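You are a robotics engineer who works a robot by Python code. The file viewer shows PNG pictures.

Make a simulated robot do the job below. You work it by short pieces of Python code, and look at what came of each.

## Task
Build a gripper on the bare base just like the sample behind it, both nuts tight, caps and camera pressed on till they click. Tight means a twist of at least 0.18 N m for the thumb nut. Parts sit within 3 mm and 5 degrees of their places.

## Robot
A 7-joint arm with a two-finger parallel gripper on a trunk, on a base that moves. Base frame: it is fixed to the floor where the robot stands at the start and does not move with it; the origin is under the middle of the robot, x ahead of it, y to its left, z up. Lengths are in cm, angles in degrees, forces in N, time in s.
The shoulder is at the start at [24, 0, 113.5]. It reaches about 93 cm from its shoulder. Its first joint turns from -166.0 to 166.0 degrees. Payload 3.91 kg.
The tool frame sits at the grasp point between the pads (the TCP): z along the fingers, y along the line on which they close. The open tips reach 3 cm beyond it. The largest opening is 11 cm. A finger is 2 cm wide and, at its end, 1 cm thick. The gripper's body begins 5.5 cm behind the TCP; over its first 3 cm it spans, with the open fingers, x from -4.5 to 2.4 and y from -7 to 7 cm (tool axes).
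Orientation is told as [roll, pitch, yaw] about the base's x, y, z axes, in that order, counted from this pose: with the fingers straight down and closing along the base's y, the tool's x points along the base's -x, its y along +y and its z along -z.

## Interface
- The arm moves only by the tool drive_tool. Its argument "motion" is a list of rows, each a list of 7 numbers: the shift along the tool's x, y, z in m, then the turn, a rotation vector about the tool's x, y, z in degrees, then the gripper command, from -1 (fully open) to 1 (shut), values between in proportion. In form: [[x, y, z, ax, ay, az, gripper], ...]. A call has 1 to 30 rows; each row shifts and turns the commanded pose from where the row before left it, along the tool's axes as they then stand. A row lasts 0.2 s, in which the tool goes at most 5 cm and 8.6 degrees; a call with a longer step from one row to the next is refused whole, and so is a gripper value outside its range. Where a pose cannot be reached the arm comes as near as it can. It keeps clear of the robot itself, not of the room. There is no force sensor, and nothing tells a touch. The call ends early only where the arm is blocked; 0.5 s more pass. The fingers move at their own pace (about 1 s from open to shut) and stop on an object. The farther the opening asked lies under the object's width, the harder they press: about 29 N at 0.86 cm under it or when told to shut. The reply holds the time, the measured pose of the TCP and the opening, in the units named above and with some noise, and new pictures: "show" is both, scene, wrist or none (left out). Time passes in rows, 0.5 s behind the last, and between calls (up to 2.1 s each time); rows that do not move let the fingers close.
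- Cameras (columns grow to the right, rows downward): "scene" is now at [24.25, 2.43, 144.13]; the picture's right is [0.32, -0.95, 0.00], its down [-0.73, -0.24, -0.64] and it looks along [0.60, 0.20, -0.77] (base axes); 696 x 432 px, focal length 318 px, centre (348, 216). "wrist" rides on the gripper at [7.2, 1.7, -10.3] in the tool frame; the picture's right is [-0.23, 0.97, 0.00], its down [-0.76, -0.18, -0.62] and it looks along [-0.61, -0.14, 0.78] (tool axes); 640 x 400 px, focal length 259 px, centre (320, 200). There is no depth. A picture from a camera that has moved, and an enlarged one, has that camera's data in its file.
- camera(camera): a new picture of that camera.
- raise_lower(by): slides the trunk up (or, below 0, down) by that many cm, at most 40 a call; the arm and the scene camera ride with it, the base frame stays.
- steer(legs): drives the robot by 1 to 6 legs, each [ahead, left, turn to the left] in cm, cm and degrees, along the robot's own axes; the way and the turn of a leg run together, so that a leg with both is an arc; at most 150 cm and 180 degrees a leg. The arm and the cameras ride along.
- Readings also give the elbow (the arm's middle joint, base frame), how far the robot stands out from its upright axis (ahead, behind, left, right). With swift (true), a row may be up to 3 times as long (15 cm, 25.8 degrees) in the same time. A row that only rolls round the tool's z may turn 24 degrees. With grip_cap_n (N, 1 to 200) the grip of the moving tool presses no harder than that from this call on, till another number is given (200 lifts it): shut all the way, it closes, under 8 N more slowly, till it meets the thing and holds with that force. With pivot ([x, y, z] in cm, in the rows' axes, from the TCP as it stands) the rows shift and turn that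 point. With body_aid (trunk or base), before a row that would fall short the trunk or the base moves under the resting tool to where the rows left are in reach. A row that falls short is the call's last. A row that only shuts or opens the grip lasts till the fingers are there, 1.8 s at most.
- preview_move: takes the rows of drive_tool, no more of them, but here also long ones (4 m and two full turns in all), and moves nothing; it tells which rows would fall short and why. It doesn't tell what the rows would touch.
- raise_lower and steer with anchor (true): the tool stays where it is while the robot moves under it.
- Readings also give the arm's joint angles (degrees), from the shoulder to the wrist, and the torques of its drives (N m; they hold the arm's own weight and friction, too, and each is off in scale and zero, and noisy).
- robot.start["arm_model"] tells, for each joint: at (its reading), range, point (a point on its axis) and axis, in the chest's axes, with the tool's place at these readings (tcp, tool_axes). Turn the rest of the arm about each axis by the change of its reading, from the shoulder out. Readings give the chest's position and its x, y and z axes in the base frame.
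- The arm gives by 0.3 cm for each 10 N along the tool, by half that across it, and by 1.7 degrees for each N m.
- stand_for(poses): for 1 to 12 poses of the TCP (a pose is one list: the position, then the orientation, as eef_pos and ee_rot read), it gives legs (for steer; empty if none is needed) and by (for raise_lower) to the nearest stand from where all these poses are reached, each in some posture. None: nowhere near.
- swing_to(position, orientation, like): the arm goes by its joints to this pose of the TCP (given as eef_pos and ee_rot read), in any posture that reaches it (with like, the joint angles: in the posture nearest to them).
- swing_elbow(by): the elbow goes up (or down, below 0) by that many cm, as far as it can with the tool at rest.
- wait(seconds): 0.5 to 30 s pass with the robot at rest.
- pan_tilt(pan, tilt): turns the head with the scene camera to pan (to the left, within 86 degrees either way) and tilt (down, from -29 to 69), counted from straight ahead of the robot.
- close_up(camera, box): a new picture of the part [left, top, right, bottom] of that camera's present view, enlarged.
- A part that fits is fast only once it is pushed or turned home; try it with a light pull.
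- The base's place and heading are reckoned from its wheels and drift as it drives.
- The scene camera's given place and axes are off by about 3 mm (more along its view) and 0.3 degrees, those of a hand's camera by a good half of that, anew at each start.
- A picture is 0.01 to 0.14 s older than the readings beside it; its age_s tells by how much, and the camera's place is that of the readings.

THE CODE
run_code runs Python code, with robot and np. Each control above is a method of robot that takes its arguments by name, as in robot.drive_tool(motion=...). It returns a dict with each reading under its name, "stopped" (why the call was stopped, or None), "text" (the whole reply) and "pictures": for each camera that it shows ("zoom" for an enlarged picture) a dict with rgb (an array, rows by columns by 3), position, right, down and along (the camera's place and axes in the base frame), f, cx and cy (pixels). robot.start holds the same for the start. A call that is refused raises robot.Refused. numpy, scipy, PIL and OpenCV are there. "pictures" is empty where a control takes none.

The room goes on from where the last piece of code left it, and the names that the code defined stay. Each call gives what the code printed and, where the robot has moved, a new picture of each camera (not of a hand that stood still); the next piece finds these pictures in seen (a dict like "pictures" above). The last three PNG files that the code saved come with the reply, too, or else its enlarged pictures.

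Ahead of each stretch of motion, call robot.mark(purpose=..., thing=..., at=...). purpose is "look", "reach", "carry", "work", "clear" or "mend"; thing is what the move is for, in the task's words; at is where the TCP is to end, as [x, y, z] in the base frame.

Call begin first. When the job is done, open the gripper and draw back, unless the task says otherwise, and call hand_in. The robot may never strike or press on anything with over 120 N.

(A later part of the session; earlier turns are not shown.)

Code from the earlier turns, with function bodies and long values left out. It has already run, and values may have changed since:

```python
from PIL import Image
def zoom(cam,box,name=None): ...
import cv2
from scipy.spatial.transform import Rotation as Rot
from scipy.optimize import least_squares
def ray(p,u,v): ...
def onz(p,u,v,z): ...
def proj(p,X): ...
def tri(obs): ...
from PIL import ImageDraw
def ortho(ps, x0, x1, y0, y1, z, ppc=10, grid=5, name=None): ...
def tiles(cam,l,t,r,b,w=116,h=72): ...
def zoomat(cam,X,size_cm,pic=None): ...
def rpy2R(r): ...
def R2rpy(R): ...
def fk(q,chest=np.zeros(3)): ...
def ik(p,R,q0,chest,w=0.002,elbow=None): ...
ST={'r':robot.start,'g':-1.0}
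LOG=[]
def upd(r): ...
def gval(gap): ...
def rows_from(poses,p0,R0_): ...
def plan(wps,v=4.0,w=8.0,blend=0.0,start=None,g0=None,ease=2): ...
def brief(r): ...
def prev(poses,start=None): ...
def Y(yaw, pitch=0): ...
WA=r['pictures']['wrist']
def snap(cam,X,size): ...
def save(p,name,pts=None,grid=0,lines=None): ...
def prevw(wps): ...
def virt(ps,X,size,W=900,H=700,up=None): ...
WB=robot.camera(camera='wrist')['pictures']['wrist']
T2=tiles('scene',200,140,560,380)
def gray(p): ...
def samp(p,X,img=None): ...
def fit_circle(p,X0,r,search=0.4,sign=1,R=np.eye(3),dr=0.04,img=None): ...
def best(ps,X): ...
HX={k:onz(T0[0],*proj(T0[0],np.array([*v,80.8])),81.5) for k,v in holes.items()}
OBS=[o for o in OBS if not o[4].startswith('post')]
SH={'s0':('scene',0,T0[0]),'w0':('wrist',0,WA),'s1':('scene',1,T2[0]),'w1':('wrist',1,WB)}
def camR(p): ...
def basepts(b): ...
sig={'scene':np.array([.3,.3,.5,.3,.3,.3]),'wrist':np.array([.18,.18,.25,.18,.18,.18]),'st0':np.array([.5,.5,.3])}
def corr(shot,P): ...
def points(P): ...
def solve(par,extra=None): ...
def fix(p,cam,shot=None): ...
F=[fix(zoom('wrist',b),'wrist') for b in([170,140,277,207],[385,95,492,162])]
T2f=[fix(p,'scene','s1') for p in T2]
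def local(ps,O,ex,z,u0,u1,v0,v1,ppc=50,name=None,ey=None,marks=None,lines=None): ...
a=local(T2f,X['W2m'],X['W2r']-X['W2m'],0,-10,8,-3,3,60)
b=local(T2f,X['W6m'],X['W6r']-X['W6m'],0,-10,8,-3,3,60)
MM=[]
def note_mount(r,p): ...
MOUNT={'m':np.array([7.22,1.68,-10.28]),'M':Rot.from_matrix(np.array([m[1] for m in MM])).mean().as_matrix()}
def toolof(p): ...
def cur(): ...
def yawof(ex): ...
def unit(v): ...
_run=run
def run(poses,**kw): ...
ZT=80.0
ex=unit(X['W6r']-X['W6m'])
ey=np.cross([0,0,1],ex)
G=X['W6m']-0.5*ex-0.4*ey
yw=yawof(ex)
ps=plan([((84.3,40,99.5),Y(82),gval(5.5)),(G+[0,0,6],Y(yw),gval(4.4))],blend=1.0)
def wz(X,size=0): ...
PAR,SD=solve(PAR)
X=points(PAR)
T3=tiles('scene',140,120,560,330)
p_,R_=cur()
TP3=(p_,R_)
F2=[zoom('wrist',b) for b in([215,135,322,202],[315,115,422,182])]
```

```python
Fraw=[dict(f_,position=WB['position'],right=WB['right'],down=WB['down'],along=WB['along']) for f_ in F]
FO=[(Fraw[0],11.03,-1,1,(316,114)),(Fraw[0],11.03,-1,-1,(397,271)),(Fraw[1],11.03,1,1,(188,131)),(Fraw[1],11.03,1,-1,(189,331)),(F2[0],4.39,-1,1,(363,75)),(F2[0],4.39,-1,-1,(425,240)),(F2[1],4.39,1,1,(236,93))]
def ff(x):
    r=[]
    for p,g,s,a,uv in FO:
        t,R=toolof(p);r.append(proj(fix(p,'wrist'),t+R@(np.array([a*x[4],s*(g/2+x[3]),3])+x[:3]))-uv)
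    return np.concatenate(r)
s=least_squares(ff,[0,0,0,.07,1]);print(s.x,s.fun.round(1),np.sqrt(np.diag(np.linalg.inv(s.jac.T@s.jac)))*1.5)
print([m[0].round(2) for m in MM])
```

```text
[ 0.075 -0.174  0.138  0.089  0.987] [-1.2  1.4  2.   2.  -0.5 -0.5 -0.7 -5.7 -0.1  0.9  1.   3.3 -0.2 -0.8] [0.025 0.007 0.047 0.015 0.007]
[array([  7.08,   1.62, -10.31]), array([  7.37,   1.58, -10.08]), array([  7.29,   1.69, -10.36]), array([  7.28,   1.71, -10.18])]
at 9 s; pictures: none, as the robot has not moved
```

```python
MOUNT['m']=np.array([7.23,1.67,-10.27])
PAR['fing']=np.array([.08,1.]);
def fixd(p,d):
    q=dict(p);R=camR(p);q['position']=np.array(p['position'],float)+R@d[:3];q['right'],q['down'],q['along']=(R@Rot.from_rotvec(d[3:],degrees=True).as_matrix()).T;return q
def extra(P,X):
    r=[]
    for p,g,s,a,uv in FO:
        t,R=toolof(p);r.append((proj(fixd(p,P['wrist']),t+R@np.array([a*P['fing'][1],s*(g/2+P['fing'][0]),3]))-uv)/2)
    r.append(np.array([(P['base'][5]-5.6)/.005,(P['base'][4]-3.4)/.005]))
    for w in('W2','W3','W5','W6'):r.append(np.array([(np.linalg.norm(X[w+'r']-X[w+'m'])-5.6)/.01]))
    return r
PAR,SD=solve(PAR,extra)
for k in('scene','wrist','st0','base','zW','fing'):print(k,PAR[k],SD[k])
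X=points(PAR)
for w in('W2','W3','W5','W6'):print(w,X[w+'m'],np.linalg.norm(X[w+'r']-X[w+'m']),np.linalg.norm(X[w+'t']-X[w+'m']))
# plate thickness from the through hole
p=fix(wz(X['W6m']),'wrist');save(p,'a.png',pts=[X['W6m']+[0,0,-t]+.33*unit(X['W6m']-X['W6r']) for t in(0,.4,.6,.8)])
T3f=[fix(p,'scene') for p in T3]
ortho(T3f,55,118,-30,68,80.45,ppc=12,name='b.png');
```

```text
rms 0.4408894920890219 []
scene [-0.33   0.39   0.019  0.094 -0.249 -0.19 ] [0.102 0.1   0.087 0.069 0.072 0.05 ]
wrist [ 0.129  0.189 -0.182 -0.115 -0.02  -0.113] [0.022 0.031 0.068 0.101 0.073 0.071]
st0 [-0.248 -0.023 -0.022] [0.029 0.033 0.035]
base [67.348 20.209 83.996 -3.501  3.399  5.6    5.433  4.878  4.239  2.798  4.977 10.573 -3.383 -2.914  0.841 -2.94   6.713  5.895 -4.324 -3.199] [0.032 0.047 0.075 0.087 0.004 0.005 0.025 0.029 0.041 0.025 0.015 0.031 0.021 0.035 0.008 0.015 0.016 0.071 0.04  0.132]
zW [80.603] [0.068]
fing [0.083 0.985] [0.02  0.011]
W2 [80.961  4.176 80.603] 5.601165949957173 6.842511650678201
W3 [105.467  -1.681  80.603] 5.60077184798182 6.88645011628426
W5 [95.461 42.438 80.603] 5.597786603589418 6.815670404727759
W6 [84.013 49.762 80.603] 5.599426910445232 6.823940823307309
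at 9 s; pictures: a.png, b.png
```

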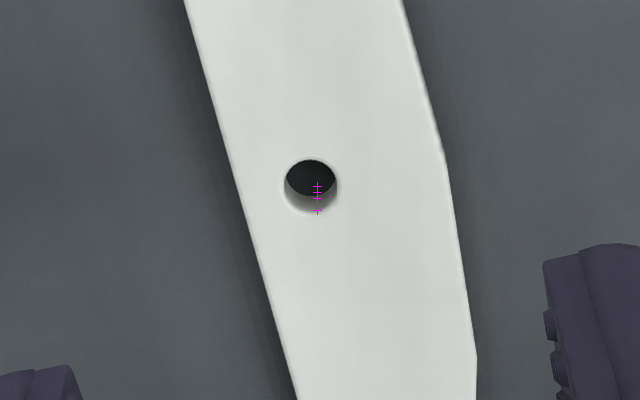

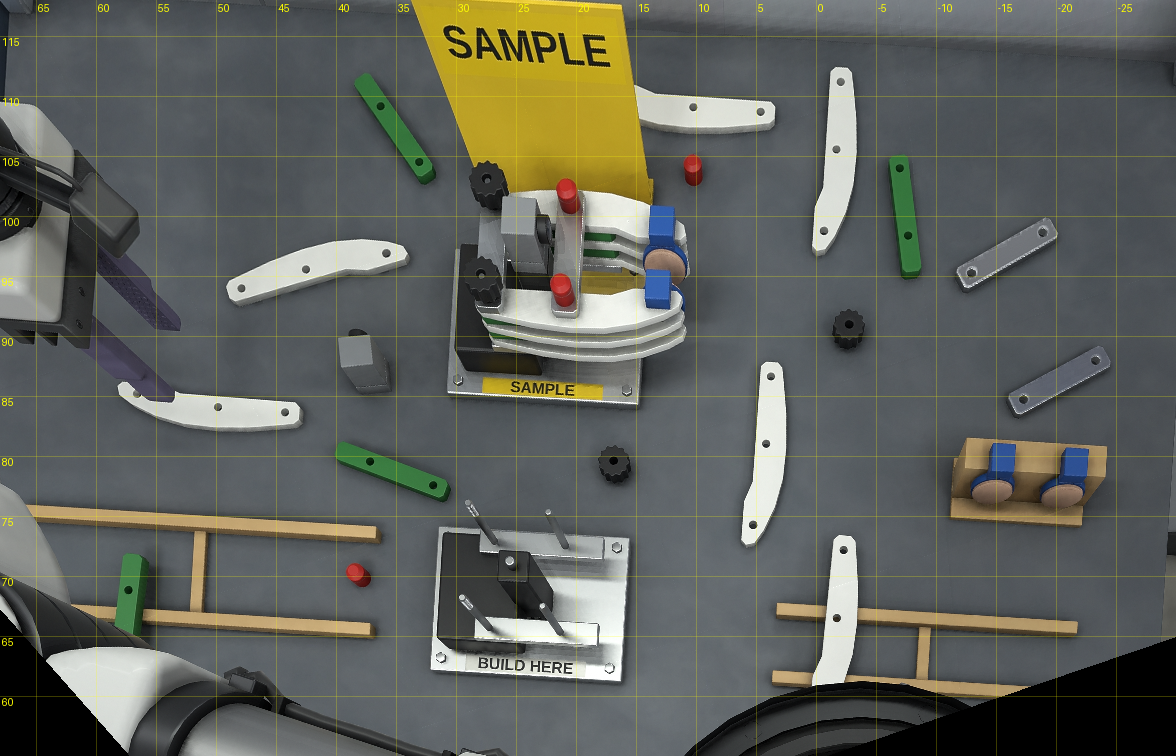

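```python
def gripg(g,**kw):
    r=upd(robot.drive_tool(motion=[[0,0,0,0,0,0,float(g)]],**kw));ST['g']=g
    p,R=cur();print('t',r['time'],'tcp',p.round(2),'gap',r['finger_gap'],r['stopped']);return r
def wgrasp(m,rr,u=-0.5,v=-0.4,z=ZT+3.08):
    ex=unit((rr-m)*[1,1,0]);ey=np.cross([0,0,1],ex);G=m+u*ex+v*ey;G[2]=z;return G,yawof(ex)
G,yw=wgrasp(X['W6m'],X['W6r']);print(G,yw)
r=run(plan([(G+[0,0,2.5],Y(yw)),(G,Y(yw),None,1.5)],v=2.5,ease=1.5))
```

```text
[83.652 50.291 83.08 ] 85.62562572942628
t 10.6 tcp [83.51 50.32 82.9 ] rpy [ 0.12  0.16 85.74] err [-0.14  0.03 -0.18] [-0.12  0.16 -0.11] gap 4.39 q [-78.6, 81.8, 93.6, 60.0, 95.2, 83.0, 112.4] stop None
at 11 s; pictures: scene, wrist
```

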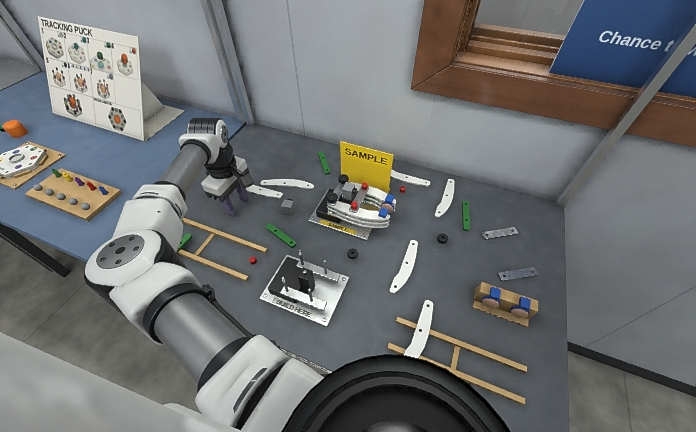

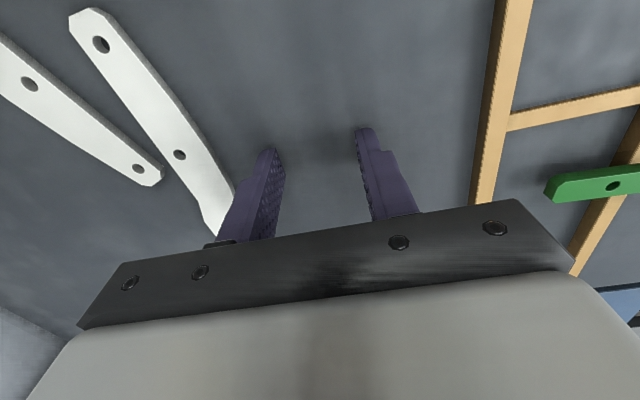

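```python
print(r['text'])
p=zoomat('scene',(88,48,82),30);save(p,'a.png')
p=zoom('wrist',[40,0,440,250]);save(p,'b.png')
print(np.array(rows_from(plan([(G+[0,0,2.5],Y(yw)),(G,Y(yw),None,1.5)],v=2.5,ease=1.5,start=TP3),*TP3)).round(4))
print(LOG[-2]['joint angles'],LOG[-2]['joint torques'],LOG[-2]['chest position'])
```

```text
time: 10.6
eef_pos: [83.71, 50.39, 83.06]
ee_rot: [0.3, 0.2, 85.7]
finger_gap: 4.39
joint angles: [-78.6, 81.8, 93.6, 60.0, 95.2, 83.0, 112.4]
joint torques: [1.94, 22.55, -6.42, -0.22, 0.14, -0.08, -0.11]
elbow: [51.05, 36.11, 108.47]
joints allow a turn about the tool's z of: [60.0, -290.0]
trunk travel left (down, up): [-65.2, 3.0]
robot x, y, heading: [16.27, 2.12, 0.1]
stands out: [73.1, 34.0, 53.1, 34.0]
chest position: [30.38, 1.78, 113.68]
chest axes: [[1.0, 0.0007, 0.0001], [-0.0007, 1.0, 0.0], [-0.0001, 0.0, 1.0]]
head pan, tilt: [18.5, 50.6]
[[-0.001  0.001  0.007  0.007 -0.029 -0.079  0.2  ]
 [-0.002  0.001  0.02   0.019 -0.079 -0.217  0.2  ]
 [-0.001  0.001  0.016  0.007 -0.029 -0.08   0.2  ]
 [ 0.     0.     0.012  0.     0.     0.     0.2  ]
 [ 0.     0.     0.004  0.     0.     0.     0.2  ]]
[-79.5, 86.2, 90.9, 63.1, 92.9, 87.7, 111.2] [1.27, 22.75, -6.84, -0.28, 0.09, -0.06, -0.09] [30.39, 1.78, 113.68]
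at 11 s; pictures: a.png, b.png
```

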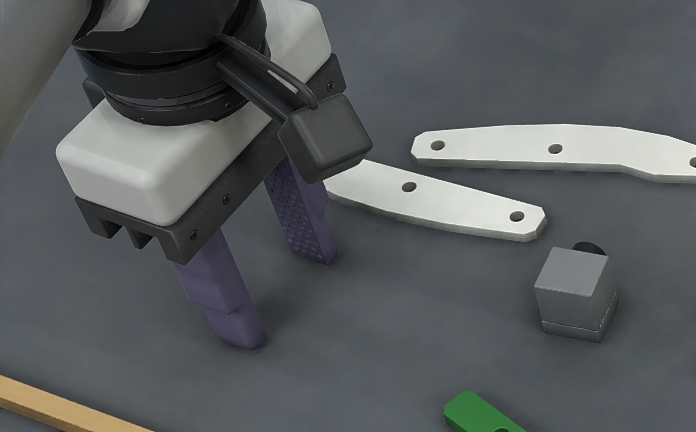

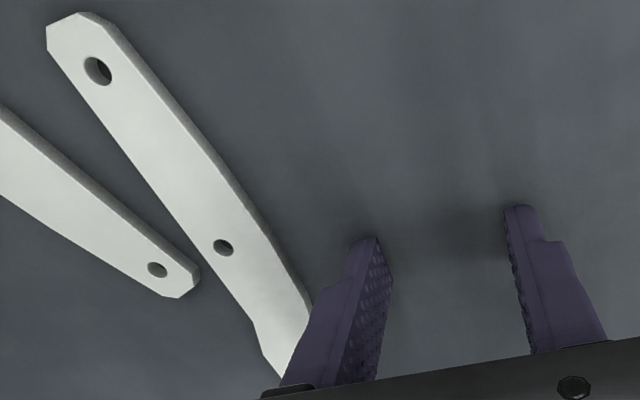

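```python
cur()
Wp=[fix(zoom('wrist',b),'wrist') for b in([0,0,320,200],[120,100,280,200],[40,0,200,100])]+[fix(ST['w'],'wrist')]
ortho(Wp,78,100,35,60,80.6,ppc=36,grid=1,name='a.png');
def hole(Xg,r=.335,search=.5,cam='wrist',R=np.eye(3),sign=1,show=None):
    p=fix(wz(Xg) if cam=='wrist' else zoomat('scene',Xg,0),cam);c,sc=fit_circle(p,Xg,r,search,sign,R)
    if show is not None: show.append(local(p,c,R[:,0],0,-1,1,-1,1,90,ey=R[:,1],marks=[(0,0,r)]))
    return c,sc
w=fix(ST['w'],'wrist');sh=[]
rr=hole(onz(w,101,44,80.6),show=sh);m=hole(onz(w,180,154,80.6),show=sh);r5=hole(onz(w,138,168,80.6),show=sh);m5=hole(onz(w,29,84,80.6),show=sh)
print(rr,m,np.linalg.norm(rr[0]-m[0]),r5,m5,X['W5r'],X['W5m']);save(np.hstack(sh),'b.png')
```

```text
(array([90.653, 42.153, 80.6  ]), np.float64(18.32530311748538)) (array([90.736, 47.675, 80.6  ]), np.float64(17.66492677642597)) 5.522036271989928 (array([93.567, 47.726, 80.6  ]), np.float64(14.268736448116092)) (array([95.116, 42.424, 80.6  ]), np.float64(15.221194431897692)) [93.883 47.809 80.603] [95.461 42.438 80.603]
at 11 s; pictures: a.png, b.png
```

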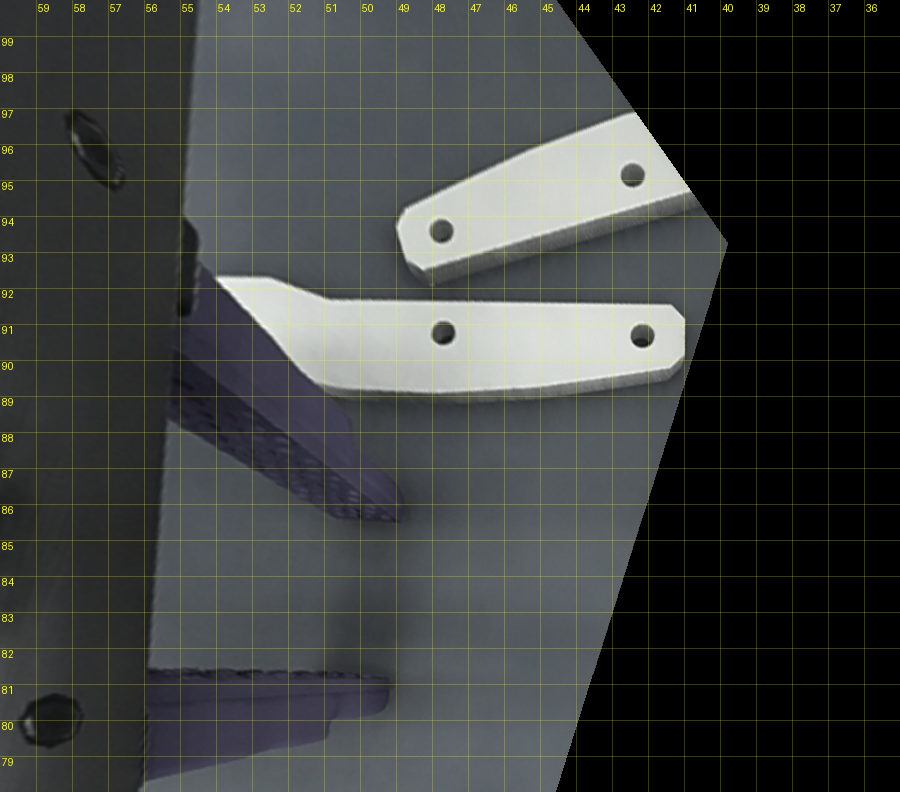

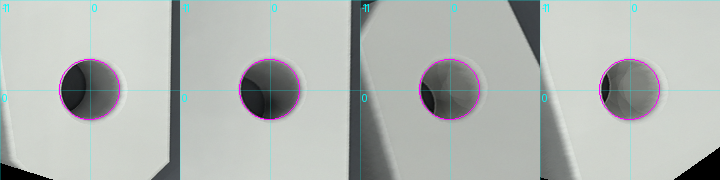

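```python
for L in [robot.start]+LOG:
    A=np.array(L['chest axes']).T;p,R,_=fk(np.array(L['joint angles']));print(L['time'],L['eef_pos'],L['ee_rot'],(A@p+L['chest position']).round(2),R2rpy(A@R).round(2))
for p in(robot.start['pictures']['wrist'],WA,WB,SH['w2'][2],seen['wrist'] if 'wrist' in seen else ST['w'],ST['w']):
    t,R=toolof(p);print(t.round(2),R2rpy(R).round(2),p['age_s'])
```

```text
0.0 [41.3, -37.9, 113.26] [-0.1, -0.1, 0.1] [ 41.33 -37.93 113.24] [ 0.07 -0.01 -0.01]
4.1 [67.94, 16.09, 101.12] [0.2, -0.2, 69.7] [ 68.    16.04 101.1 ] [ 0.23 -0.15 69.78]
6.0 [84.33, 17.89, 101.06] [0.2, -0.1, 69.8] [ 84.31  17.91 101.11] [ 0.23 -0.06 69.71]
9.2 [83.89, 49.97, 89.1] [0.1, 0.2, 85.2] [83.82 49.92 88.98] [ 0.19  0.15 85.15]
10.6 [83.71, 50.39, 83.06] [0.3, 0.2, 85.7] [83.63 50.32 83.  ] [ 0.13  0.2  85.66]
[ 41.44 -37.94 113.29] [-0.04 -0.07  0.01] 0.05
[ 67.96  15.92 100.92] [ 0.2  -0.14 69.77] 0.03
[ 84.3   17.85 101.16] [ 0.13 -0.18 69.82] 0.054
[83.86 49.93 89.02] [ 0.03  0.14 85.25] 0.024
[83.51 50.32 82.9 ] [ 0.12  0.16 85.74] 0.029
[83.51 50.32 82.9 ] [ 0.12  0.16 85.74] 0.029
at 11 s; pictures: none, as the robot has not moved
```

```python
def fused(L,p):
    A=np.array(L['chest axes']).T;U,_,Vt=np.linalg.svd(A);A=U@Vt
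    a,Ra,_=fk(np.array(L['joint angles']));a=A@a+L['chest position'];Ra=A@Ra
    c,Rc=toolof(p);e=np.array(L['eef_pos']);Re=rpy2R(L['ee_rot'])
    if np.linalg.norm(a-e)>.25: print('fk differs',(a-e).round(2));a=e
    return .5*e+.3*a+.2*c,Rot.from_matrix(np.array([Re,Ra,Rc])).mean([.35,.3,.35]).as_matrix()
def cur():
    p=robot.camera(camera='wrist')['pictures']['wrist'];ST['w']=p;ST['T']=fused(ST['r'],p);return ST['T']
def dshot(p,T):
    R=camR(p);t,Rt=T;return np.concatenate([R.T@(t+Rt@MOUNT['m']-p['position']),Rot.from_matrix(R.T@Rt@MOUNT['M']).as_rotvec(degrees=True)])
cur();SH['w3']=('wrist',1,ST['w']);PAR['nw3']=np.zeros(6)
for k,g in(('W5r',r5[0]),('W5m',m5[0])):
    p=wz(g);pf=fix(p,'wrist');c,sc=fit_circle(pf,g,.33,.3);OBS.append(('w3',p,*proj(pf,c),k,1.))
MU={'w0':dshot(WA,fused(LOG[0],WA)),'w1':dshot(WB,fused(LOG[1],WB)),'w2':dshot(SH['w2'][2],fused(LOG[2],SH['w2'][2])),'w3':dshot(ST['w'],ST['T'])}
for k in SH: sig['n'+k]=np.array([.08]*3+[.07]*3) if k[0]=='s' else np.array([.04]*3+[.05]*3)
def corr(shot,P):
    cam,st,p=SH[shot];R=camR(p);o=np.array(p['position'],float);d=P[cam]+P['n'+shot]+MU.get(shot,0)
    o2=o+R@d[:3];Q=R@Rot.from_rotvec(d[3:],degrees=True).as_matrix()@R.T
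    if st!=1:
        s=P['st%d'%st];Z_=Rot.from_euler('z',s[2],degrees=True).as_matrix();o2=Z_@(o2-o)+o+[s[0],s[1],0];Q=Z_@Q
    return o2,Q
PAR,SD=solve(PAR,extra)
for k in PAR:
    if k not in HX:print(k,PAR[k],SD[k])
X=points(PAR)
def fixw(p,T=None):
    t,R=T or ST['T'];q=dict(p);Rc=R@MOUNT['M'];d=PAR['wrist']
    q['position']=t+R@MOUNT['m']+Rc@d[:3];q['right'],q['down'],q['along']=(Rc@Rot.from_rotvec(d[3:],degrees=True).as_matrix()).T;return q
def wp(Xg,size=0): return fixw(wz(Xg,size))
def hole(Xg,r=.33,search=.5,cam='wrist',R=np.eye(3),sign=1,show=None):
    p=wp(Xg) if cam=='wrist' else fix(zoomat('scene',Xg,0),cam);c,sc=fit_circle(p,Xg,r,search,sign,R)
    if show is not None: show.append(local(p,c,R[:,0],0,-1,1,-1,1,90,ey=R[:,1],marks=[(0,0,r)]))
    return c,round(sc,1)
print(ST['T'][0],hole(rr[0]),hole(m[0]),X['W5r'],X['W5m'])
```

```text
rms 0.324056710949145 []
scene [-0.273  0.2    0.019 -0.023 -0.312 -0.194] [0.134 0.13  0.115 0.093 0.099 0.083]
wrist [ 0.135  0.217 -0.178 -0.006 -0.033 -0.162] [0.025 0.031 0.068 0.099 0.084 0.076]
st0 [-0.24  -0.159 -0.017] [0.061 0.064 0.077]
base [67.368 20.197 84.011 -3.492  3.4    5.6    5.446  4.896  4.246  2.802  4.984 10.572 -3.394 -2.92   0.843 -2.949  6.713  5.941 -4.319 -3.287] [0.046 0.057 0.078 0.098 0.004 0.005 0.026 0.029 0.041 0.024 0.015 0.032 0.021 0.035 0.009 0.015 0.017 0.07  0.039 0.132]
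zW [80.595] [0.072]
ns0 [-0.021  0.014  0.005 -0.014 -0.028 -0.009] [0.066 0.067 0.064 0.054 0.058 0.058]
nw0 [-0.004  0.001 -0.007  0.    -0.016  0.004] [0.038 0.037 0.036 0.048 0.048 0.047]
ns1 [ 0.003 -0.    -0.004  0.013  0.012 -0.001] [0.066 0.067 0.064 0.054 0.057 0.058]
nw1 [-0.006 -0.002  0.005  0.001  0.01  -0.002] [0.035 0.033 0.035 0.047 0.044 0.045]
nw2 [ 0.016 -0.018  0.026  0.006  0.01   0.011] [0.031 0.03  0.032 0.047 0.047 0.046]
fing [0.084 0.985] [0.02  0.011]
nw3 [-0.011  0.02  -0.025 -0.003 -0.012 -0.009] [0.032 0.031 0.033 0.048 0.049 0.048]
[83.645 50.353 83.011] (array([90.878, 42.174, 80.6  ]), np.float64(18.3)) (array([90.953, 47.746, 80.6  ]), np.float64(16.4)) [93.855 47.809 80.595] [95.437 42.44  80.595]
at 11 s; pictures: 175_zoom.png, 176_zoom.png, 177_zoom.png
```

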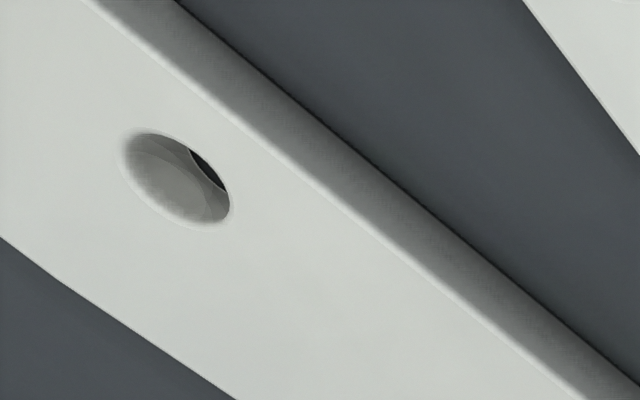

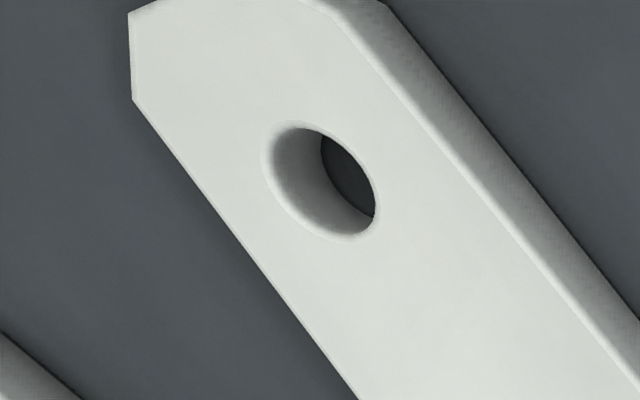

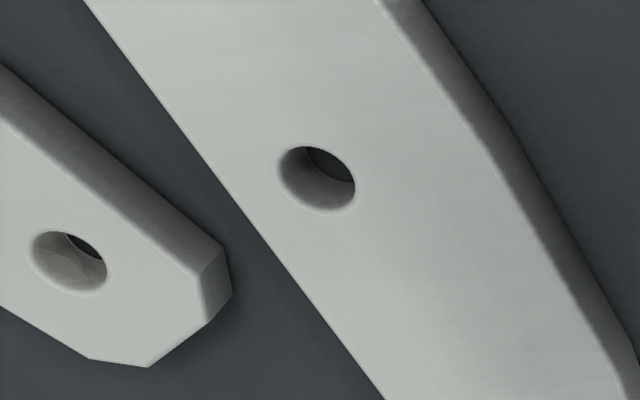

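```python
def run(poses,**kw):
    r=_run(poses,quiet=True,**kw);p,R=cur()
    print('t',r['time'],'tcp',p.round(2),'rpy',R2rpy(R).round(2),'err',(p-poses[-1][0]).round(2),Rot.from_matrix(poses[-1][1].T@R).as_rotvec(degrees=True).round(2),'gap',r['finger_gap'],'q',r['joint angles'],'stop',r['stopped'])
    if r['stopped']: raise RuntimeError('stopped')
    return r
X['W6r']=np.array([90.88,42.17,80.6]);X['W6m']=np.array([90.95,47.76,80.6])
def two(a,b,d=5.6,search=.5,r=.33,show=None,sign=1,minsc=5):
    A,s1=hole(a,r,search,show=show,sign=sign);B,s2=hole(b,r,search,show=show,sign=sign);L=np.linalg.norm(A-B)
    print('holes',A.round(2),B.round(2),'moved',(A-a).round(2),(B-b).round(2),'len',round(L,3),s1,s2)
    if abs(L-d)>.15 or min(s1,s2)<minsc: raise RuntimeError('holes not found')
    return A,B
def turn(p0,p1,y0,y1,g=None,n=None,pitch0=0,pitch1=0):
    n=n or max(int(np.ceil(abs(y1-y0)/60)),1);p0=np.array(p0,float);p1=np.array(p1,float);g0=ST['g']
    return [(p0+(p1-p0)*k/n,Y(y0+(y1-y0)*k/n,pitch0+(pitch1-pitch0)*k/n),None if g is None else g0+(g-g0)*k/n) for k in range(1,n+1)]
G,yw=wgrasp(X['W5m'],X['W5r']);yw%=360;print(G,yw)
robot.mark(purpose='mend',thing='white finger plate (the first one had shifted)',at=list(G))
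p0,_=cur()
ps=plan([(p0+[0,0,4],Y(86))]+turn(p0+[0,0,4],G+[0,0,4.5],86,yw),v=3,w=8.3,blend=.7)
run(ps)
sh=[];m_,r_=two(X['W5m'],X['W5r'],show=sh)
G,yw=wgrasp(m_,r_)
robot.mark(purpose='reach',thing='white finger plate',at=list(G))
run(plan([(G+[0,0,2],Y(yw)),(G,Y(yw),None,1.5)],v=2.5,ease=1.5))
m_,r_=two(m_,r_,show=sh);save(np.hstack(sh),'a.png')
```

```text
[95.963 42.074 83.08 ] 286.42551454213617
t 16.5 tcp [95.89 42.06 87.53] rpy [  0.09   0.18 -73.49] err [-0.08 -0.01 -0.05] [-0.09  0.18 -0.09] gap 4.39 q [-59.5, 82.5, 85.3, 47.4, 98.9, 88.3, -94.2] stop None
holes [95.35 42.53 80.59] [93.8  47.91 80.59] moved [-0.08  0.09  0.  ] [-0.05  0.1   0.  ] len 5.601 18.8 19.6
t 17.7 tcp [95.9  42.22 83.16] rpy [  0.1    0.2  -73.66] err [0.02 0.05 0.08] [-0.1   0.2  -0.24] gap 4.39 q [-58.3, 79.4, 86.7, 44.3, 100.0, 84.6, -92.5] stop None
holes [95.37 42.56 80.59] [93.8  47.95 80.59] moved [0.01 0.02 0.  ] [-0.    0.04  0.  ] len 5.617 15.5 17.9
at 18 s; pictures: scene, wrist, a.png
```

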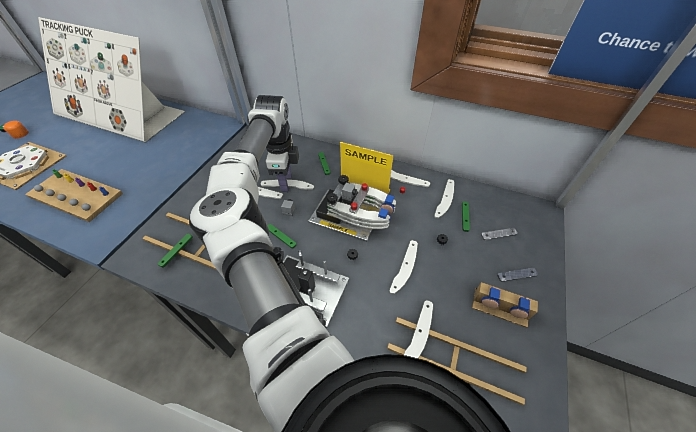

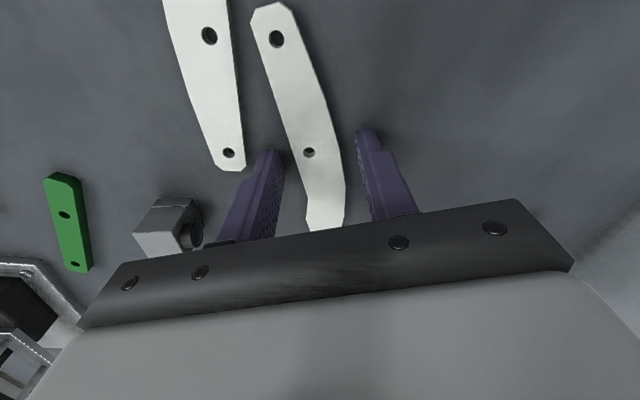

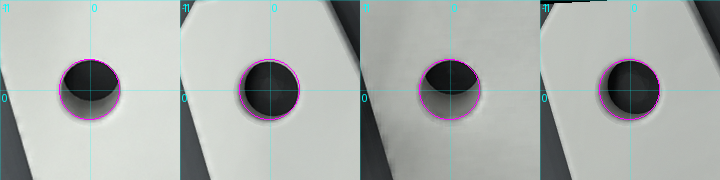

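```python
def inhand(ha,hb,d=5.6,r=.33,show=None,sign=1,search=.5,it=2):
    """holes in the tool frame; depth from their spacing"""
    t,R=ST['T'];ha=np.array(ha,float);hb=np.array(hb,float)
    A,s1=hole(t+R@ha,r,search,R=R@np.diag([1,-1,-1]),sign=sign,show=show);B,s2=hole(t+R@hb,r,search,R=R@np.diag([1,-1,-1]),sign=sign,show=show)
    a=R.T@(A-t);b=R.T@(B-t);L=np.linalg.norm(a-b)
    print('in hand',a.round(3),b.round(3),'len',round(L,3),s1,s2);return a,b
def loc(Xw): t,R=ST['T'];return R.T@(np.array(Xw)-t)
def pose_for(a,b,A,B,z):
    """level tool pose that puts in-hand holes a,b over the world points A,B; z = height of the part's top"""
    e=(B-A)[:2];d=(b-a)[:2]
    yaw=np.degrees(np.arctan2(e[1],e[0])-np.arctan2(d[1],-d[0]));R=Y(yaw)
    t=(A+B)/2-R@((a+b)/2);t[2]=z+(a[2]+b[2])/2;return t,R,yaw%360
robot.mark(purpose='reach',thing='white finger plate',at=list(G))
gripg(1.0)
sh=[];ha,hb=inhand(loc(m_),loc(r_),show=sh)
HOV=84.0+5.45+.6+.6
t,R,yw2=pose_for(ha,hb,X['ff_top'],X['fr_top'],HOV);print(t,yw2)
robot.mark(purpose='carry',thing='white finger plate, far side, first layer',at=[t[0],t[1],87.1])
p0,R0c=cur()
ps=plan([(p0+[0,0,3],R0c,None,2.5),((90,41,93),Y(282)),((76,27,95.5),Y(270)),(t+[0,0,1.5],R),(t,R,None,1.5)],blend=.8)
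run(ps)
ha,hb=inhand(ha,hb,show=sh);save(np.hstack(sh),'a.png')
w=fixw(zoom('wrist',[160,0,480,200]));save(w,'b.png',pts=[X[k] for k in('nr_top','nf_top','fr_top','ff_top','stud','s_fl','s_nl')])
```

```text
t 18.6 tcp [95.92 42.16 83.16] gap 2.51 None
in hand [ 0.483 -0.398  2.568] [ 6.087 -0.406  2.587] len 5.605 11.2 18.2
[71.129 19.481 93.227] 266.42204454156587
t 21.7 tcp [71.12 19.48 93.24] rpy [ -0.26  -0.12 -93.08] err [-0.01 -0.    0.01] [ 0.26 -0.13 -0.5 ] gap 2.51 q [-95.6, 83.8, 87.4, 132.1, 92.6, 96.2, -123.1] stop None
in hand [ 0.47  -0.39   2.568] [ 6.087 -0.411  2.587] len 5.617 10.2 14.5
at 22 s; pictures: scene, wrist, a.png, b.png
```

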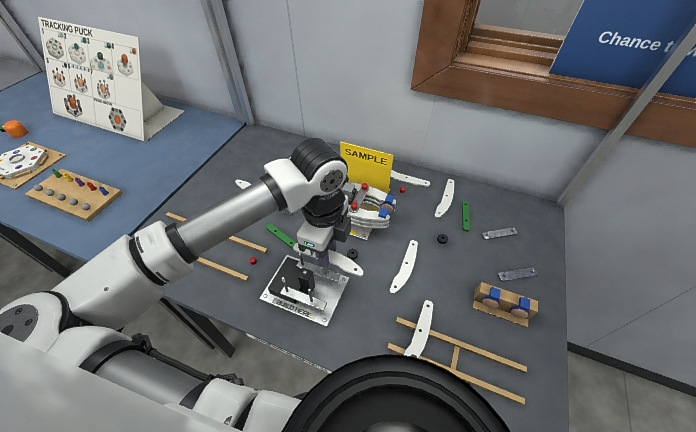

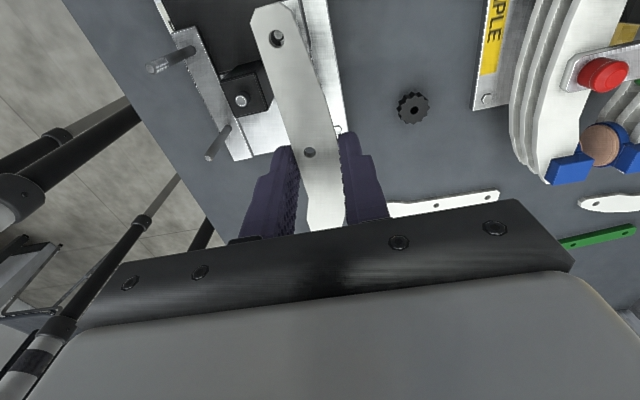

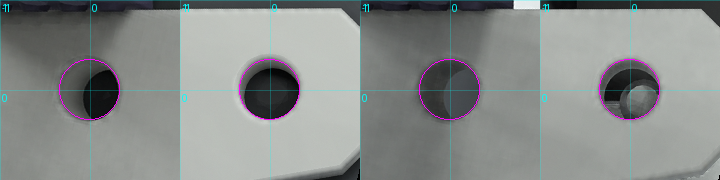

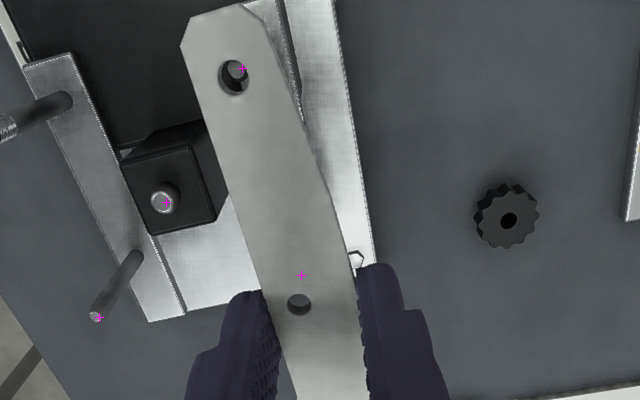

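```python
ims=[]
for k in('nr_top','nf_top','stud','fr_top'):
    p=wp(X[k]);ims.append(local(p,X[k],[1,0,0],0,-.7,.7,-.7,.7,180))
    for r_ in(.16,.18,.2,.22,.24,.26,.28,.3):
        c,sc=fit_circle(p,X[k],r_,.3,0,dr=.015);print(k,r_,(c-X[k]).round(3)[:2],round(sc,1),end=' | ')
    print()
save(np.hstack(ims),'a.png')
```

```text
nr_top 0.16 [ 0.197 -0.05 ] 5.6 | nr_top 0.18 [ 0.233 -0.03 ] 5.1 | nr_top 0.2 [-0.138  0.06 ] 6.4 | nr_top 0.22 [0.263 0.008] 4.9 | nr_top 0.24 [0.275 0.035] 4.9 | nr_top 0.26 [0.31  0.055] 4.8 | nr_top 0.28 [-0.037  0.043] 4.6 | nr_top 0.3 [-0.045  0.065] 4.6 | 
nf_top 0.16 [-0.115  0.05 ] 7.8 | nf_top 0.18 [-0.097  0.07 ] 8.8 | nf_top 0.2 [-0.107  0.082] 7.9 | nf_top 0.22 [-0.137  0.067] 5.0 | nf_top 0.24 [-0.133  0.02 ] 4.1 | nf_top 0.26 [-0.135 -0.003] 3.6 | nf_top 0.28 [-0.01  0.14] 3.4 | nf_top 0.3 [-0.002  0.15 ] 3.2 | 
stud 0.16 [-0.058  0.213] 5.9 | stud 0.18 [-0.062  0.188] 6.1 | stud 0.2 [-0.093  0.183] 6.2 | stud 0.22 [-0.108  0.17 ] 6.3 | stud 0.24 [-0.143  0.065] 9.4 | stud 0.26 [-0.135  0.045] 8.9 | stud 0.28 [-0.15   0.108] 9.4 | stud 0.3 [-0.157  0.085] 9.5 | 
fr_top 0.16 [-0.08 -0.07] 6.4 | fr_top 0.18 [-0.163  0.048] 8.2 | fr_top 0.2 [-0.145  0.057] 7.8 | fr_top 0.22 [-0.153 -0.005] 6.7 | fr_top 0.24 [-0.257  0.03 ] 6.3 | fr_top 0.26 [-0.19  -0.152] 6.2 | fr_top 0.28 [-0.255 -0.015] 6.7 | fr_top 0.3 [-0.22  -0.105] 7.5 |
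at 22 s; pictures: a.png
```

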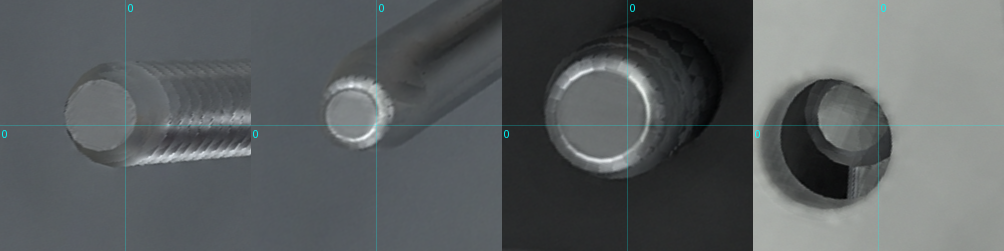

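```python
PR={'nr_top':.2,'fr_top':.2,'nf_top':.175,'ff_top':.175,'stud':.24}
BX={k:X[k].copy() for k in PR}
def basefit(keys,search=.3,name=None):
    th=np.linspace(0,2*np.pi,48,endpoint=False);E=np.stack([np.cos(th),np.sin(th),0*th],1)
    ps={k:wp(BX[k]) for k in keys};d=np.zeros(3)
    for s,n in((search,41),(search/12,13)):
        g=np.linspace(-s,s,n);D=d+g[:,None,None]*[1,0,0]+g[None,:,None]*[0,1,0];sc=0
        for k,p in ps.items():
            Q=BX[k]+D[:,:,None];sc=sc+(np.abs(samp(p,Q+E*(PR[k]+.02))-samp(p,Q+E*(PR[k]-.02)))**.5).mean(-1)
        i,j=np.unravel_index(sc.argmax(),sc.shape);d=D[i,j]
    ims=[local(p,BX[k]+d,[1,0,0],0,-.6,.6,-.6,.6,150,marks=[(0,0,PR[k]+.05)]) for k,p in ps.items()]
    print('base offset',d.round(3),round(sc.max()/len(keys),1));return d,ims
def resid(ha,hb,A,B):
    t,R=ST['T'];print('residual',(t+R@ha-A).round(3),(t+R@hb-B).round(3))
    return max(np.linalg.norm((t+R@ha-A)[:2]),np.linalg.norm((t+R@hb-B)[:2]))
d,ims=basefit(['nr_top','nf_top','stud','fr_top'])
resid(ha,hb,BX['ff_top']+d,BX['fr_top']+d)
t,R,_=pose_for(ha,hb,BX['ff_top']+d,BX['fr_top']+d,HOV-.45)
run(plan([(t,R)],v=.5,ease=1))
d,ims2=basefit(['nr_top','nf_top','stud','fr_top']);sh=[];ha,hb=inhand(ha,hb,show=sh,search=.15)
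resid(ha,hb,BX['ff_top']+d,BX['fr_top']+d);save(np.vstack([np.hstack(ims),np.hstack(ims2)]),'a.png');save(np.hstack(sh),'b.png')
```

```text
base offset [-0.139  0.071  0.   ] 5.6
residual [ 0.117 -0.095  1.766] [ 0.057 -0.075  1.185]
t 22.5 tcp [71.   19.58 92.76] rpy [  0.21  -0.01 -93.85] err [ 0.02  0.02 -0.02] [-0.21 -0.01  0.14] gap 2.51 q [-96.3, 83.5, 88.1, 132.6, 93.7, 95.6, -122.2] stop None
base offset [-0.094  0.116  0.   ] 5.7
in hand [ 0.417 -0.405  2.568] [ 6.094 -0.394  2.587] len 5.677 9.9 15.0
residual [-0.036 -0.082  1.28 ] [ 0.014 -0.008  0.71 ]
at 23 s; pictures: scene, wrist, a.png, b.png
```

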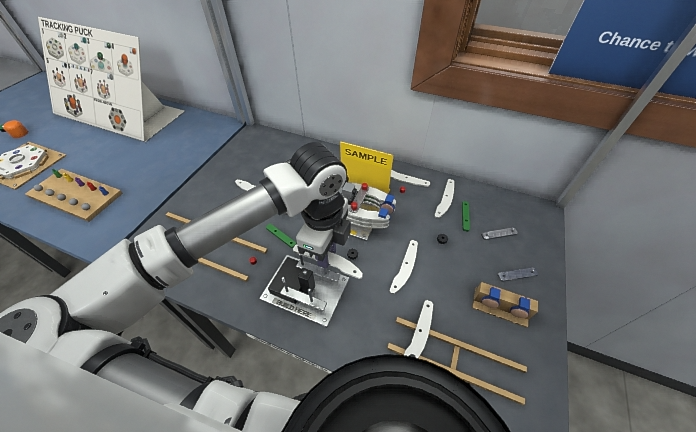

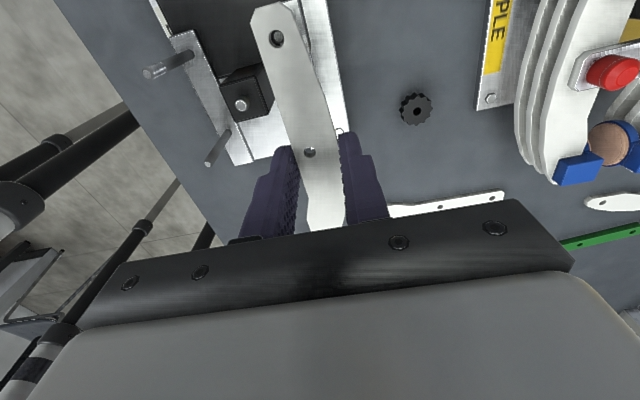

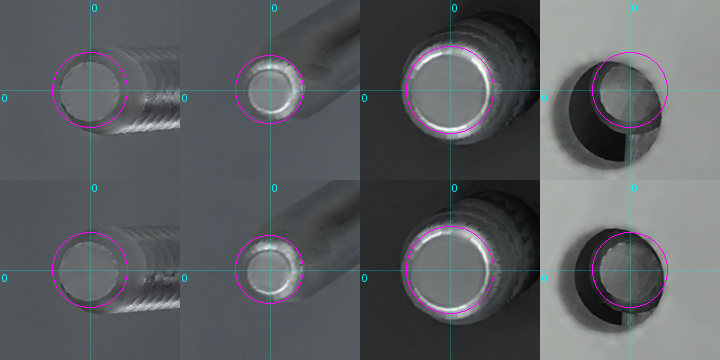

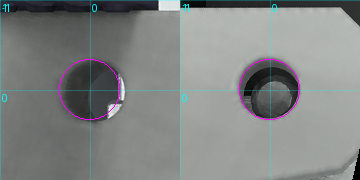

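```python
ha=np.array([.485,-.395,2.575]);hb[2]=2.575
t,R=ST['T'];t1=t+[0.01,0.01,0];t1[2]=84.6+2.575+.03
run(plan([(t+[0.01,0.01,-1.4],R,None,.6),(t1,R,None,1.5)],ease=1))
sh=[];inhand(ha,hb,show=sh,search=.2);save(np.hstack(sh),'a.png');print(ST['r']['joint torques'],LOG[-2]['joint torques'])
save(zoomat('scene',(70,19,85),0),'b.png')
```

```text
fk differs [-0.26  0.04 -0.09]
t 24.4 tcp [71.2  19.61 87.28] rpy [  0.27   0.01 -93.85] err [0.19 0.02 0.07] [-0.05  0.02  0.  ] gap 2.51 q [-96.9, 80.3, 96.4, 131.6, 101.7, 91.5, -121.2] stop None
in hand [ 0.49  -0.308  2.575] [ 6.152 -0.451  2.575] len 5.664 2.9 4.6
[0.77, 13.75, -6.69, 1.2, 0.12, 0.05, -0.17] [1.75, 13.62, -6.77, -0.18, 0.1, 0.08, -0.17]
at 24 s; pictures: scene, wrist, a.png, b.png
```

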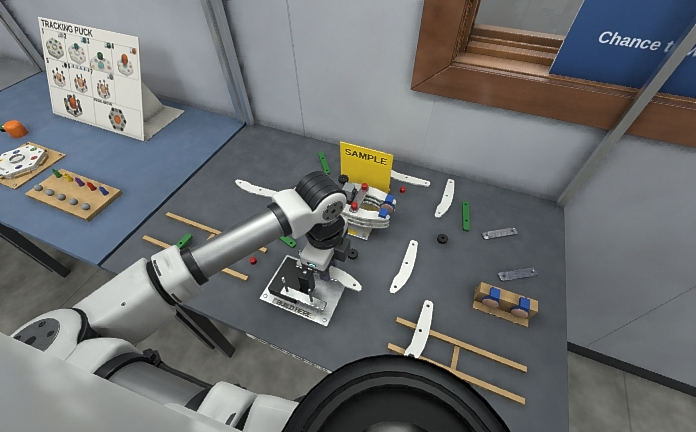

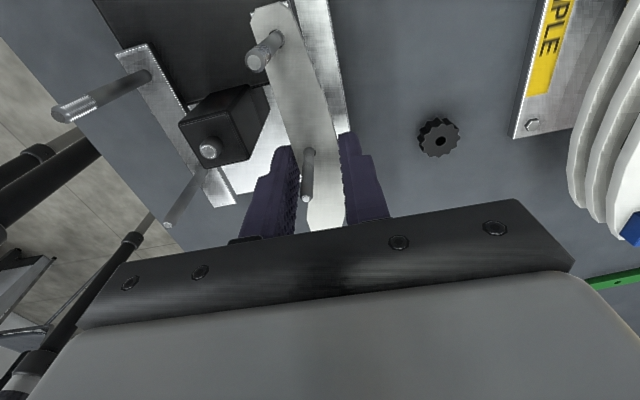

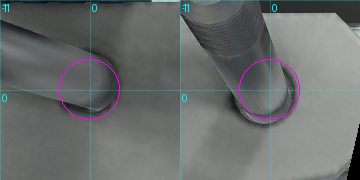

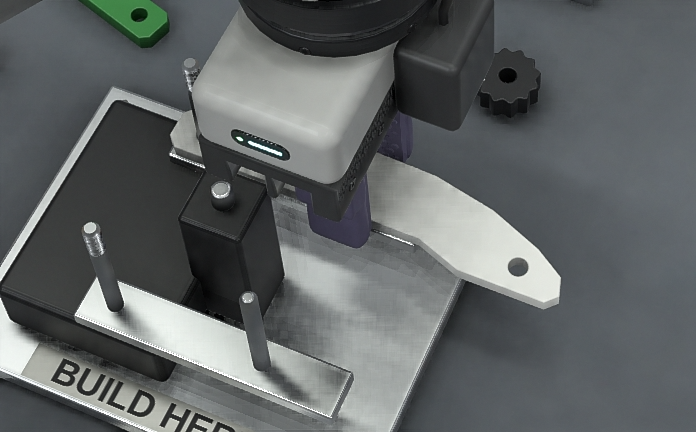

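```python
def fused(L,p):
    A=np.array(L['chest axes']).T;U,_,Vt=np.linalg.svd(A);A=U@Vt
    a,Ra,_=fk(np.array(L['joint angles']));a=A@a+L['chest position'];Ra=A@Ra
    c,Rc=toolof(p);e=np.array(L['eef_pos']);Re=rpy2R(L['ee_rot'])
    if np.linalg.norm(a-(e+c)/2)>.4: print('fk differs',(a-e).round(2),(a-c).round(2));a=(e+c)/2
    return .33*e+.37*a+.3*c,Rot.from_matrix(np.array([Re,Ra,Rc])).mean([.35,.3,.35]).as_matrix()
T3f=[fix(p,'scene') for p in T3];T2f=[fix(p,'scene','s1') for p in T2]
def shole(ps,Xg,r=.33,search=.7,sign=1,show=None):
    Xg=np.array(Xg,float);p=best(ps,Xg);c,sc=fit_circle(p,Xg,r,search,sign)
    if show is not None: show.append(local(p,c,[1,0,0],0,-1,1,-1,1,60,marks=[(0,0,r)]))
    return c
sh=[]
for k,(a,b) in {'G2':((79.5,37.2),(77.5,31.9)),'G3':((109,36.3),(104.3,33.1)),'G4':((98.3,-7.7),(103.9,-7))}.items():
    X[k+'m']=shole(T3f,(*a,80.6),show=sh);X[k+'r']=shole(T3f,(*b,80.6),show=sh);print(k,X[k+'m'],X[k+'r'],np.linalg.norm(X[k+'m']-X[k+'r']))
save(np.hstack(sh),'a.png')
a=local(T3f,X['G2m'],X['G2r']-X['G2m'],0,-5,8,-2,2,70);b=local(T3f,X['G4m'],X['G4r']-X['G4m'],0,-5,8,-2,2,70);save(np.vstack([a,b]),'b.png')
```

```text
G2 [79.465 37.13  80.6  ] [77.488 31.883 80.6  ] 5.607447490713682
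G3 [108.948  36.247  80.6  ] [104.329  33.036  80.6  ] 5.625282708944997
G4 [98.248 -7.601 80.6  ] [103.83   -6.901  80.6  ] 5.626215979679425
at 24 s; pictures: a.png, b.png
```

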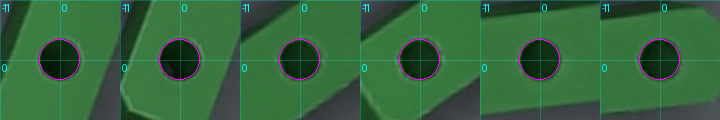

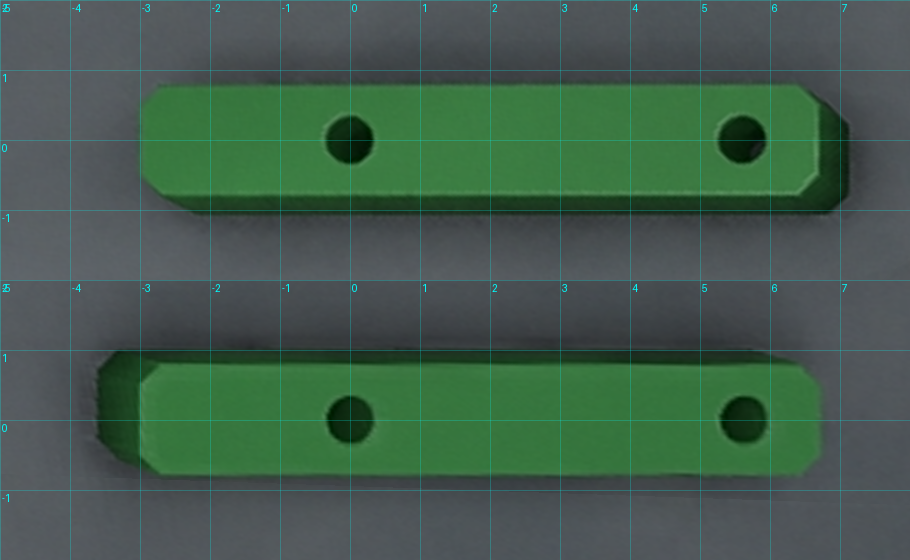

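```python
def release(gap,thing,up=93.5):
    p0,R=cur();robot.mark(purpose='clear',thing=thing,at=[float(p0[0]),float(p0[1]),up]);gripg(gval(gap));return cur()
def yawnow(ref):
    y=R2rpy(ST['T'][1])[2];return y+360*round((ref-y)/360)
def approach(key,thing,yw_ref,via,gap,top,u=-.5,v=0.,d=5.6,z=ZT+3.08,sign=1):
    m,rr=X[key+'m'].copy(),X[key+'r'].copy();m[2]=rr[2]=top
    G,yw=wgrasp(m,rr,u,v,z);yw+=360*round((yw_ref-yw)/360)
    robot.mark(purpose='reach',thing=thing,at=list(map(float,G)))
    run(plan(via(G,yw)+[(G+[0,0,4],Y(yw),gval(gap),2.5)],w=8.3,blend=.8))
    sh=[];m,rr=two(m,rr,d,show=sh,sign=sign)
    G,yw=wgrasp(m,rr,u,v,z)
    run(plan([(G+[0,0,1.8],Y(yw)),(G,Y(yw),None,1.5)],v=2.5,ease=1.5))
    m,rr=two(m,rr,d,show=sh,sign=sign);save(np.hstack(sh),'a.png');X[key+'m'],X[key+'r']=m,rr
    print('in the jaws',loc(m).round(2),loc(rr).round(2));return m,rr
p0,R=release(4.0,'white finger plate')
up=np.array([p0[0],p0[1],94.])
m_,r_=approach('G2','green spacer',71,lambda G,yw:[(up,R,None,3)]+turn(up,G+[0,0,8],266,yw,gval(3.4)),3.4,80.7)
```

```text
t 24.9 tcp [71.07 19.58 87.21] gap 4.01 None
t 31.5 tcp [79.63 37.59 87.01] rpy [-0.18 -0.03 69.47] err [-0.01 -0.01 -0.07] [ 0.18 -0.03 -0.11] gap 3.42 q [-90.6, 84.5, 93.9, 96.0, 95.8, 86.6, 104.8] stop None
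holes [79.3  37.08 80.7 ] [77.32 31.84 80.7 ] moved [-0.17 -0.05  0.  ] [-0.17 -0.05  0.  ] len 5.609 9.6 8.7
t 32.6 tcp [79.46 37.46 83.15] rpy [ 0.23  0.36 68.92] err [-0.02 -0.09  0.07] [-0.24  0.36  0.4 ] gap 3.42 q [-90.2, 82.0, 97.1, 94.7, 98.3, 84.0, 105.7] stop None
holes [79.28 37.05 80.7 ] [77.29 31.79 80.7 ] moved [-0.02 -0.04  0.  ] [-0.03 -0.05  0.  ] len 5.618 8.1 9.0
in the jaws [0.43 0.01 2.45] [ 6.05 -0.03  2.49]
at 33 s; pictures: scene, wrist, a.png
```

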